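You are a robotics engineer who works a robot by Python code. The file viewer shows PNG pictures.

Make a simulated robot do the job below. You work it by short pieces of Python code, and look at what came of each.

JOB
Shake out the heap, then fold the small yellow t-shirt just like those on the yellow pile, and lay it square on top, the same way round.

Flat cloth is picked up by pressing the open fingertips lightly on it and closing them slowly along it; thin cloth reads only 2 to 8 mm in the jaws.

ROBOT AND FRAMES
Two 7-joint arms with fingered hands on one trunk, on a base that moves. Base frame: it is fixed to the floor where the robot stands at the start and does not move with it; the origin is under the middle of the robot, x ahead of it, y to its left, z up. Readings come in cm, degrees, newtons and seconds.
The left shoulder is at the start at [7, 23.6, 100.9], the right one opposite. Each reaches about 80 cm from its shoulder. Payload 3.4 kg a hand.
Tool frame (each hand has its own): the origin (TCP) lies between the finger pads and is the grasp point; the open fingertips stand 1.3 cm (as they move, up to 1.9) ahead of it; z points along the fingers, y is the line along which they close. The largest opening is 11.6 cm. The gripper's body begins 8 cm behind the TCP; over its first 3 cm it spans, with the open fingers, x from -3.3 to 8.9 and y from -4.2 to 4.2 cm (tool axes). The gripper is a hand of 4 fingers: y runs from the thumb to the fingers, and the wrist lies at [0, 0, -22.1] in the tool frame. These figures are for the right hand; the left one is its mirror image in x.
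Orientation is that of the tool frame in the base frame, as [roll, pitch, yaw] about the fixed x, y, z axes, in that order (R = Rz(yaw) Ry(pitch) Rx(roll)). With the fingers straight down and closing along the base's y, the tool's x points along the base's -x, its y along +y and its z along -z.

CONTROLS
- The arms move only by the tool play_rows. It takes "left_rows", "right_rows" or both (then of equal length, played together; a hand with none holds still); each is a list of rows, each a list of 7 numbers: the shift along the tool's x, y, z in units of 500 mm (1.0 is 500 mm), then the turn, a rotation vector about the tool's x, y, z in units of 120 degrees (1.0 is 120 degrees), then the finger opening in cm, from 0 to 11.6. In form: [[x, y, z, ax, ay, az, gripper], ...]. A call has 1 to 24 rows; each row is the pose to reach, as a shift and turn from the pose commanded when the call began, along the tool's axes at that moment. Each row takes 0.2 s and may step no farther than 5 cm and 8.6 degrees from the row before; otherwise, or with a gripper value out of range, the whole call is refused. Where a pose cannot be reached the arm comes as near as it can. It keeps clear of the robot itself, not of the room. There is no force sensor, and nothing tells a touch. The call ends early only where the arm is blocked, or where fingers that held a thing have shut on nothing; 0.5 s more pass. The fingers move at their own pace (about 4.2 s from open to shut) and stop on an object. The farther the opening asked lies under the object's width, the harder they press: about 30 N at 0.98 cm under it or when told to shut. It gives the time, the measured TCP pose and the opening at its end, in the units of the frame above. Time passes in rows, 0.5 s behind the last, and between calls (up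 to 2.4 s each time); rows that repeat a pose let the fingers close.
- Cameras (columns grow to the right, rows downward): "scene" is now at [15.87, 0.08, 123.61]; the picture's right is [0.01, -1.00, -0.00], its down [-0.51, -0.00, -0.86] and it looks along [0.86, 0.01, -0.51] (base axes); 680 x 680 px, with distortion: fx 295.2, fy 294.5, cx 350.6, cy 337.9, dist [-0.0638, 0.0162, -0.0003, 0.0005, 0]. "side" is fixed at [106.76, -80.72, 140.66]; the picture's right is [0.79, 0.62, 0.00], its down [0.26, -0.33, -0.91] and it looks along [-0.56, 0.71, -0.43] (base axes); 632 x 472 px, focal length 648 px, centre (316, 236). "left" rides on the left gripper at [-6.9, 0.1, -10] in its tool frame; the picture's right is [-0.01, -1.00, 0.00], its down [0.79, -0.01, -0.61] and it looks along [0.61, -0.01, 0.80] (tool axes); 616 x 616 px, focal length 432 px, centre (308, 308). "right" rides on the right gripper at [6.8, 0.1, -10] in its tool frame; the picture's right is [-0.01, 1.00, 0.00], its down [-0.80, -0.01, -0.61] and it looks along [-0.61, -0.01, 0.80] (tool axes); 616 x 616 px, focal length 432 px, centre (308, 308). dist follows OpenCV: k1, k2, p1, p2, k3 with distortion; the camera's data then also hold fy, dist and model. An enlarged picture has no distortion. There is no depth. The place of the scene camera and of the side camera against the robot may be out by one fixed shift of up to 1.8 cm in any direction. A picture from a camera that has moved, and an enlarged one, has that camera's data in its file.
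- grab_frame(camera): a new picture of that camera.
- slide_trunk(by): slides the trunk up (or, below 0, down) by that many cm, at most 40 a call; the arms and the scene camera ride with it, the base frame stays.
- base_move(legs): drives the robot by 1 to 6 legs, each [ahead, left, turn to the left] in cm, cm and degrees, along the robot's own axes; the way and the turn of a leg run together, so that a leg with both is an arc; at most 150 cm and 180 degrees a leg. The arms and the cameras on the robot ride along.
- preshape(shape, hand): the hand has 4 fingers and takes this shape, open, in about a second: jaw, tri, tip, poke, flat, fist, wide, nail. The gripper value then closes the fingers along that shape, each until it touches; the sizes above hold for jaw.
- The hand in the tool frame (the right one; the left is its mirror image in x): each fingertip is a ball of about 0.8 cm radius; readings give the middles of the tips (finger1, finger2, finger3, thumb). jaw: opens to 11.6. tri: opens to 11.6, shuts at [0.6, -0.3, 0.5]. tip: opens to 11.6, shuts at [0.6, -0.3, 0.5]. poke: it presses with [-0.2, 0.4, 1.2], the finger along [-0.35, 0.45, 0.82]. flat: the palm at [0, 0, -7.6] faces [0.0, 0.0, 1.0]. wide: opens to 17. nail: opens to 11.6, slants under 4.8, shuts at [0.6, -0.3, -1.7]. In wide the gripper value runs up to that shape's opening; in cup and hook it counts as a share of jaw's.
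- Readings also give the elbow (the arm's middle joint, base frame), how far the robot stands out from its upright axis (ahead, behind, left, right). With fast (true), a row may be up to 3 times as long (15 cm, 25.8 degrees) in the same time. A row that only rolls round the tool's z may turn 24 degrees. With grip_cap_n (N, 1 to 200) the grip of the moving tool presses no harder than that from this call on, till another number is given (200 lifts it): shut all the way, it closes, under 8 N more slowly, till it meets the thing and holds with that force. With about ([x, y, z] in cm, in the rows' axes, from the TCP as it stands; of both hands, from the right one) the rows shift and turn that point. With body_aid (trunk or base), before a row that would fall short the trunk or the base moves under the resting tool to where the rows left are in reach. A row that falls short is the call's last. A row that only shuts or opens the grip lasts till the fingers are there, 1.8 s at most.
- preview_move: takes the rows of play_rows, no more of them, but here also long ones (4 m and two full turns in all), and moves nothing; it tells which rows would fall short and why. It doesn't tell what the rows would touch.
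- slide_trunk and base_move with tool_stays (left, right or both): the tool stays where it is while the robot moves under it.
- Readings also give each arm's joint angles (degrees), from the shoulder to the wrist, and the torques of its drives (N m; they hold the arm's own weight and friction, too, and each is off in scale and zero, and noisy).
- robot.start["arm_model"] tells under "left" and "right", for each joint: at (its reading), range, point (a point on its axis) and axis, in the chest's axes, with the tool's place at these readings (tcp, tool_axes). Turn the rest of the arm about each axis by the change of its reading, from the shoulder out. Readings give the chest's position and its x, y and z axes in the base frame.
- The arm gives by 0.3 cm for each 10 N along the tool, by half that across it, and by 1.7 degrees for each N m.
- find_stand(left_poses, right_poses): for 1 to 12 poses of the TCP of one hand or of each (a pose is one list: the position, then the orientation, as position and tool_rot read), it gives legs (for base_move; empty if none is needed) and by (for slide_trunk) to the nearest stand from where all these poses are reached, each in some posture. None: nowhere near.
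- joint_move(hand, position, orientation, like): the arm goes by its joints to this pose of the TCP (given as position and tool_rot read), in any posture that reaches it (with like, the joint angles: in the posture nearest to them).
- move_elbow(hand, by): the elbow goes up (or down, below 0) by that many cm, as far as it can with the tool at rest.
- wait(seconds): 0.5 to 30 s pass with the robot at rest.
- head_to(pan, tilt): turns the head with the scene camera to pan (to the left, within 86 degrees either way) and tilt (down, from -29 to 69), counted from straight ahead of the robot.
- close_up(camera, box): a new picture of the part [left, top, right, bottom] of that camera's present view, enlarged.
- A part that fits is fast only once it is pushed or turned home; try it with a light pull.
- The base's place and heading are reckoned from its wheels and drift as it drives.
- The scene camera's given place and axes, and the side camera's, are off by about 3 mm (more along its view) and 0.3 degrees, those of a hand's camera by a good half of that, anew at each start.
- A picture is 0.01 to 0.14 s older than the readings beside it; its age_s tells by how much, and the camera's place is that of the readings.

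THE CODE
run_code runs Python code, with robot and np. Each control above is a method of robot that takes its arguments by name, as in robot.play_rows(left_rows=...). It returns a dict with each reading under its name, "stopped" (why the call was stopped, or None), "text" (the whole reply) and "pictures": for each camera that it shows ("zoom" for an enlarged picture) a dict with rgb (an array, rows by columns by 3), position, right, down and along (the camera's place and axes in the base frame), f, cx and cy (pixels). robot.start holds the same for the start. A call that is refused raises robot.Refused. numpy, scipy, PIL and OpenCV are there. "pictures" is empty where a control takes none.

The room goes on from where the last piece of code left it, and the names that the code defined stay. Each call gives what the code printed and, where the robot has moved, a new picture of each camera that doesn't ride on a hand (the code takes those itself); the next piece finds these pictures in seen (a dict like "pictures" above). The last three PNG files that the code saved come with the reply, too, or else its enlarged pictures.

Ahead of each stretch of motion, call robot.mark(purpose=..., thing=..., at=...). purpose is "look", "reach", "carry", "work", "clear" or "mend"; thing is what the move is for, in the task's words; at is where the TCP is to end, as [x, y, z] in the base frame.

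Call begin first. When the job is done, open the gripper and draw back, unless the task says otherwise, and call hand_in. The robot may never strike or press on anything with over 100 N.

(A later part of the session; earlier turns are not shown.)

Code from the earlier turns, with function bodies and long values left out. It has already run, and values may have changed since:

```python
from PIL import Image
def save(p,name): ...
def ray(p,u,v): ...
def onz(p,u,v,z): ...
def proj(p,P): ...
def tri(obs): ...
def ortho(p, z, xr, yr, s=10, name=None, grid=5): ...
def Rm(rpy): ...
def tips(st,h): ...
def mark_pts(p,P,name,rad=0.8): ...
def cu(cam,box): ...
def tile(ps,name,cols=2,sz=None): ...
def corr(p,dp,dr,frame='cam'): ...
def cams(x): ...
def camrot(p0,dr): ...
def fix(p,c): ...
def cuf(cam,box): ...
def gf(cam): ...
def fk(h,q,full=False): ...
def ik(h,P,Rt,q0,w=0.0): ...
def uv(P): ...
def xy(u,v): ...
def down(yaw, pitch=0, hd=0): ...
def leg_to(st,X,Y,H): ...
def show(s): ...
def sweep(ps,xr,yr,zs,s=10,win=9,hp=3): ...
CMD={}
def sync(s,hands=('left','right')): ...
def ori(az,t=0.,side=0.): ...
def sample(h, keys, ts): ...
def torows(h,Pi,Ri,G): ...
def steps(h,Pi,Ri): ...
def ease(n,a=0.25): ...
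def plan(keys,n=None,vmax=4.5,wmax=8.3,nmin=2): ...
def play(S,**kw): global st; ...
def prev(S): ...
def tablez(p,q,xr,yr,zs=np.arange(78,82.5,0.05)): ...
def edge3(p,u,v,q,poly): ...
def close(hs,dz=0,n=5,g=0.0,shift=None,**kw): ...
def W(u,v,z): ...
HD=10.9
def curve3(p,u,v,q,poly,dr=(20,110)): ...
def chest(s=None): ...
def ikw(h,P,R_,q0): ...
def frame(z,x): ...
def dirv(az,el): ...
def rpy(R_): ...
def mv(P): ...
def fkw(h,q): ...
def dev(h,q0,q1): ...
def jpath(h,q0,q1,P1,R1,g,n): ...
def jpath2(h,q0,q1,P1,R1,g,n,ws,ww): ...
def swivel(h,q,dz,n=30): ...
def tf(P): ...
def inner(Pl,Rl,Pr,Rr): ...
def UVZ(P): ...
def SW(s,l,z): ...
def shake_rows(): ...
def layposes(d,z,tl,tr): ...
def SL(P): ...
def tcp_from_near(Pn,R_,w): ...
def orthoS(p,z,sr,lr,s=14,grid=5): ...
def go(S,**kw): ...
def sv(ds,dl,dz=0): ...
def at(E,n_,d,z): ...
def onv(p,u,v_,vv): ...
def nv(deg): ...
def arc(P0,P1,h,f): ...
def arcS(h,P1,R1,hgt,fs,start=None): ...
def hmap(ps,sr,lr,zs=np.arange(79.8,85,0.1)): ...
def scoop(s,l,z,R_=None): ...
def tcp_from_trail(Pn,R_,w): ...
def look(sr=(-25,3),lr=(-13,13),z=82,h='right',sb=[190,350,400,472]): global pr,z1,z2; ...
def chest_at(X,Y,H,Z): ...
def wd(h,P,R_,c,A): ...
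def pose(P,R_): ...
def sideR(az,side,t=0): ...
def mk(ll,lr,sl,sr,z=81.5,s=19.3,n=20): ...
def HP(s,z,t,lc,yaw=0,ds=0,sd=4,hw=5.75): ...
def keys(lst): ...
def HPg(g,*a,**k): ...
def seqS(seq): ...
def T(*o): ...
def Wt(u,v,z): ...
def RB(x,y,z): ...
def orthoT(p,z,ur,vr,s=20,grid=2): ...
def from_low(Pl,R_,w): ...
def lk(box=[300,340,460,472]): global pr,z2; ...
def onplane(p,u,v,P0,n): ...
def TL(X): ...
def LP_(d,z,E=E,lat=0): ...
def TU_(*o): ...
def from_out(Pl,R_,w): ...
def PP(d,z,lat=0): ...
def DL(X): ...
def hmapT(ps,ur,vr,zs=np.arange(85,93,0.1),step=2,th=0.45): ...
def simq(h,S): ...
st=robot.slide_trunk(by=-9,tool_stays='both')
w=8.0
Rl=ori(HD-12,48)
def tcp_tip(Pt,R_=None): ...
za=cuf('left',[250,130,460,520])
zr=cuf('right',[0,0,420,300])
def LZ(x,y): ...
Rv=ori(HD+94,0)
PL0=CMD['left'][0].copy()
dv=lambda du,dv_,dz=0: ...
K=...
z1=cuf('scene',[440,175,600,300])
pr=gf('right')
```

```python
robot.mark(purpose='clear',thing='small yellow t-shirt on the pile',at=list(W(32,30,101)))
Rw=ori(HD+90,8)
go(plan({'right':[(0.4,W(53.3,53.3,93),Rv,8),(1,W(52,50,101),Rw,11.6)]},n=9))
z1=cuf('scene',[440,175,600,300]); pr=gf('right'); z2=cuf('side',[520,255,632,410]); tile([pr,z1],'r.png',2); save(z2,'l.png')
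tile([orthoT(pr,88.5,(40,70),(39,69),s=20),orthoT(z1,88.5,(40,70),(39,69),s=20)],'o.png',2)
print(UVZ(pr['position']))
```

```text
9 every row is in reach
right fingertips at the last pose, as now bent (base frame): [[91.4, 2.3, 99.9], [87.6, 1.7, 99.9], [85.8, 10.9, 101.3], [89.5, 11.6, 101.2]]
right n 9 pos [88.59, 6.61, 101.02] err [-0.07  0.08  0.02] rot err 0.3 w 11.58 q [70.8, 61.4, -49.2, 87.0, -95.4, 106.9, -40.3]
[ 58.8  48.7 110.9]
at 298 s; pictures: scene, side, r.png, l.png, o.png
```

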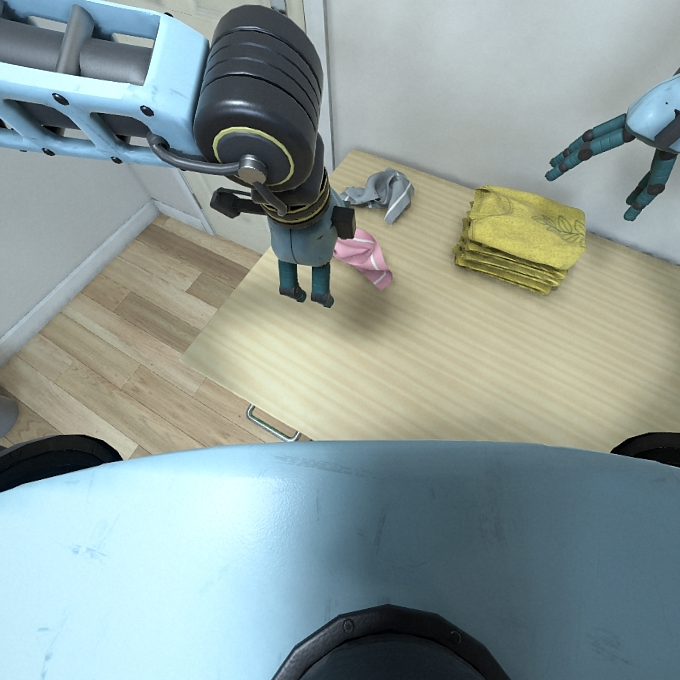

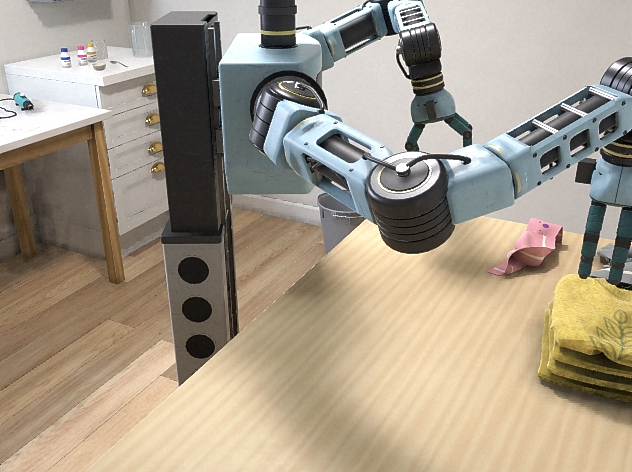

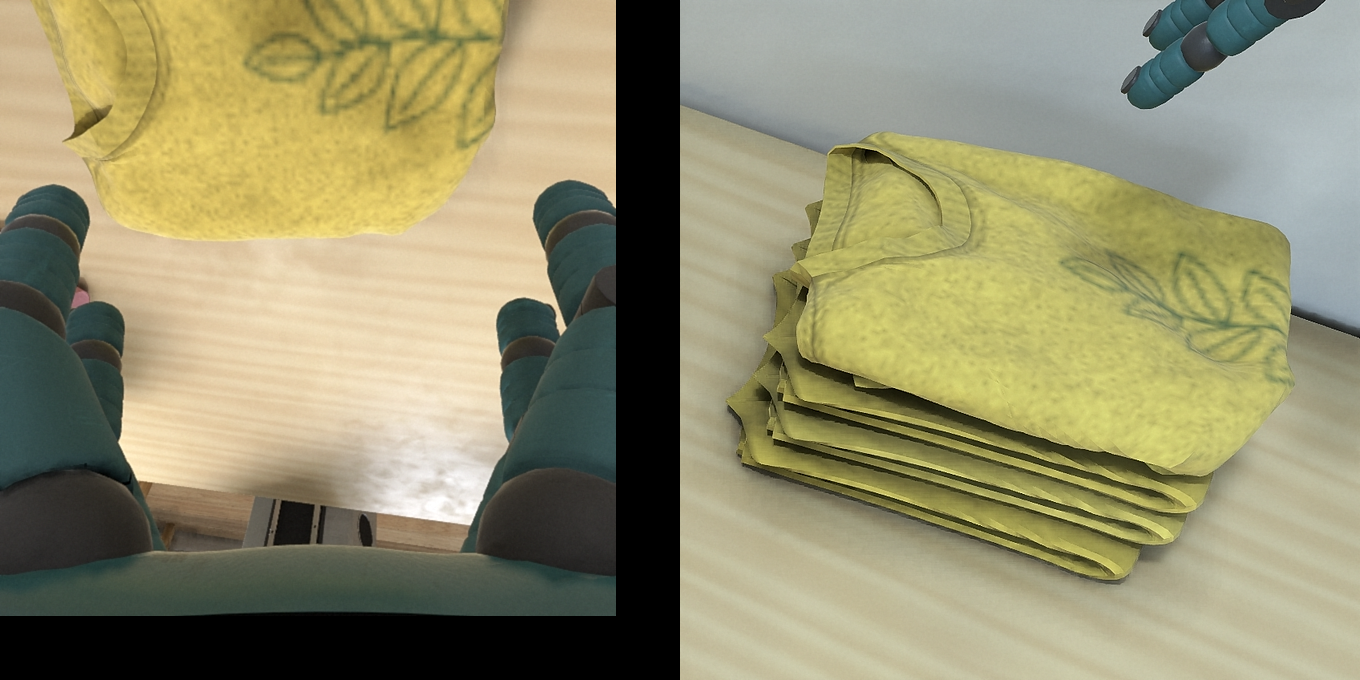

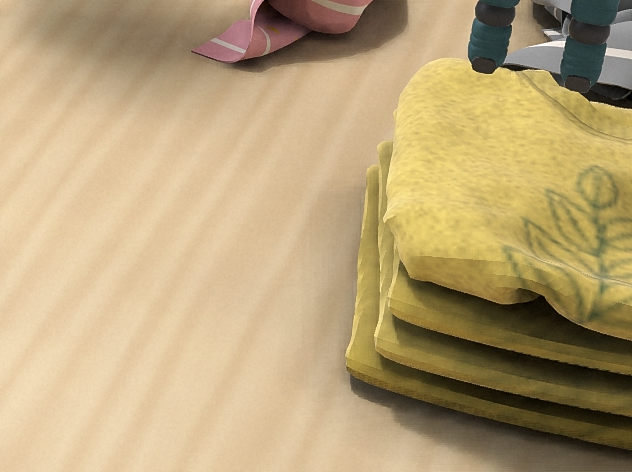

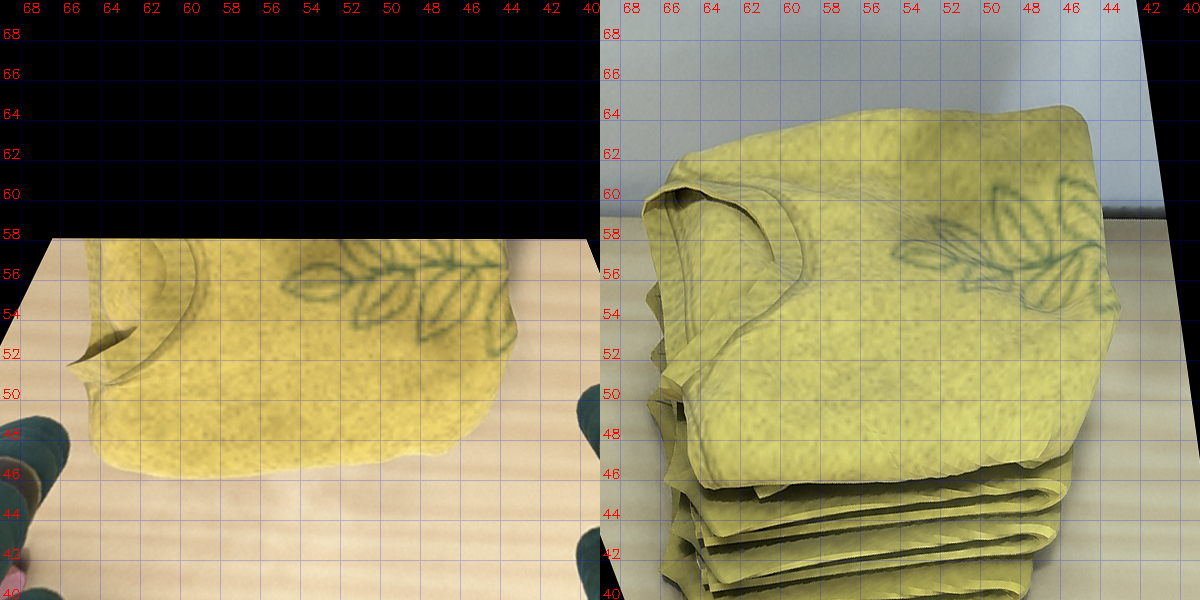

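```python
robot.mark(purpose='clear',thing='small yellow t-shirt on the pile',at=list(W(30,27,100)))
go(plan({'right':[(1,W(30,27,100),ori(HD+60,0),11.6)],'left':[(1,W(12,90,100),ori(HD+30,8),11.6)]},vmax=3.5))
z1=cuf('scene',[290,130,620,330]); z2=cuf('side',[470,200,632,410]); tile([z1,z2],'r.png',2)
show(st)
```

```text
13 every row is in reach
left fingertips at the last pose, as now bent (base frame): [[37.0, 36.7, 98.7], [39.5, 33.8, 98.8], [46.7, 40.0, 100.0], [44.2, 42.9, 100.0]]
right fingertips at the last pose, as now bent (base frame): [[71.0, -27.1, 99.5], [67.4, -25.8, 99.4], [71.8, -13.3, 99.5], [75.2, -14.6, 99.4]]
right n 13 pos [71.33, -20.2, 99.98] err [-0.1   0.04 -0.02] rot err 0.3 w 11.58 q [67.3, 138.4, -63.6, 133.9, -70.3, 85.7, -33.5]
left n 13 pos [41.74, 38.29, 99.8] err [-0.04  0.08 -0.2 ] rot err 0.1 w 11.58 q [113.8, 60.8, -98.0, 138.8, -80.5, 88.3, 79.4]
stopped None | clock 301.2 | left_position [41.74, 38.29, 99.8] | left_tool_rot [-172.1, 0.0, -49.2] | left_width 11.58 | left_joint angles [113.8, 60.8, -98.0, 138.8, -80.5, 88.3, 79.4] | right_position [71.33, -20.2, 99.98] | right_tool_rot [-179.7, 0.1, -19.0] | right_width 11.58 | right_joint angles [67.3, 138.4, -63.6, 133.9, -70.3, 85.7, -33.5] | robot x, y, heading [25.78, 3.6, 38.7] | chest position [25.93, 3.57, 114.95] |
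at 301 s; pictures: scene, side, r.png
```

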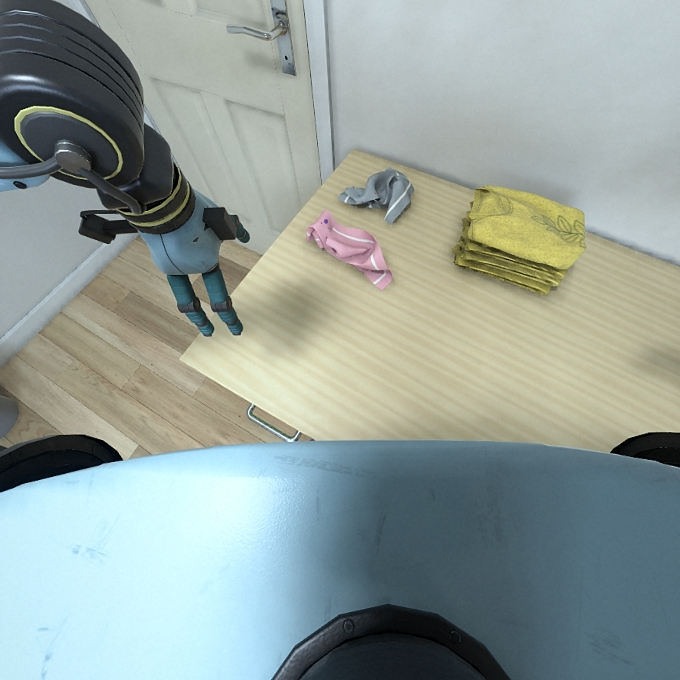

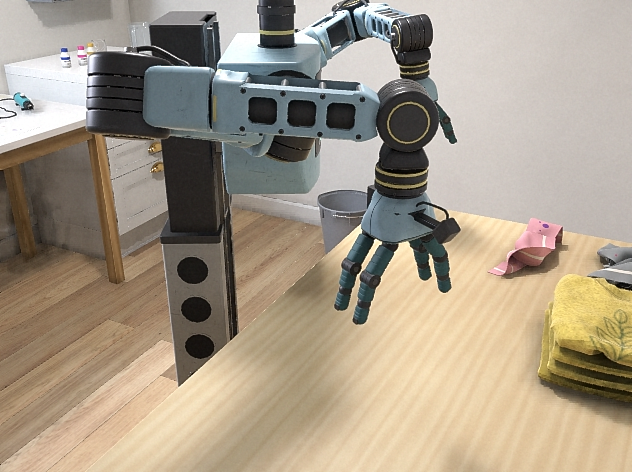

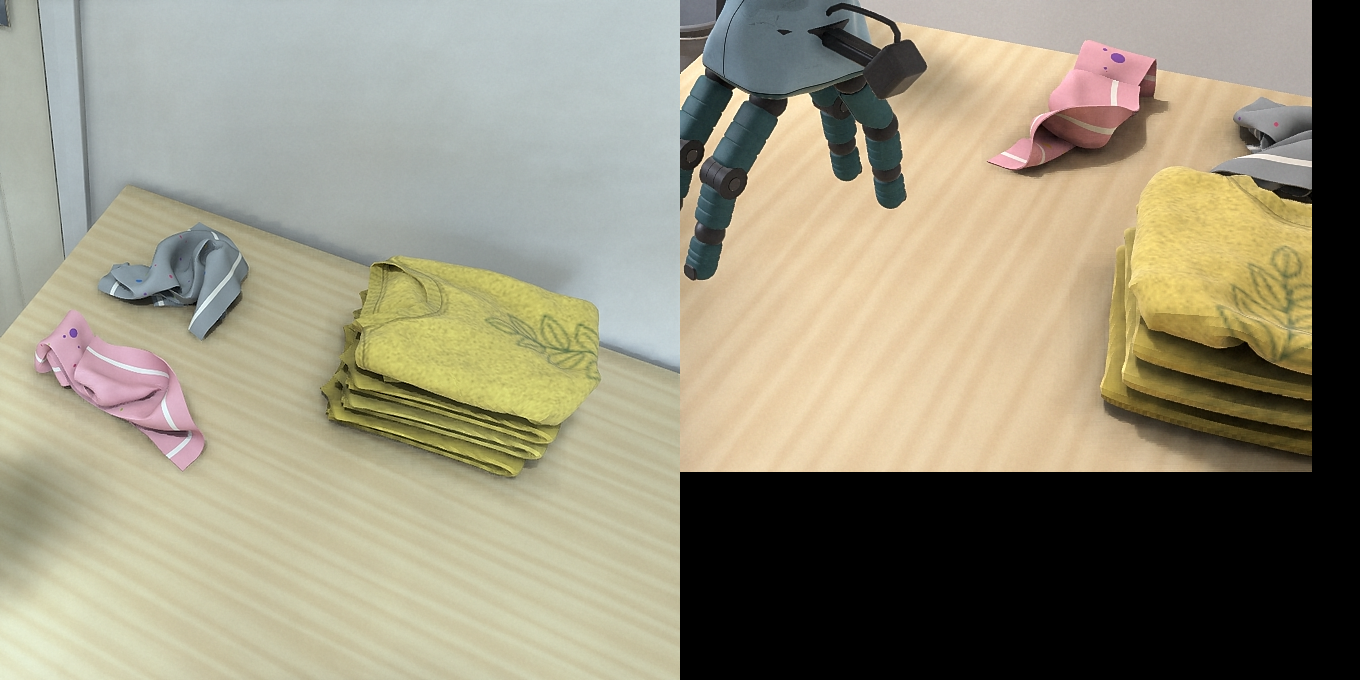

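Request:
hand_in()

```text
Handed in.
```

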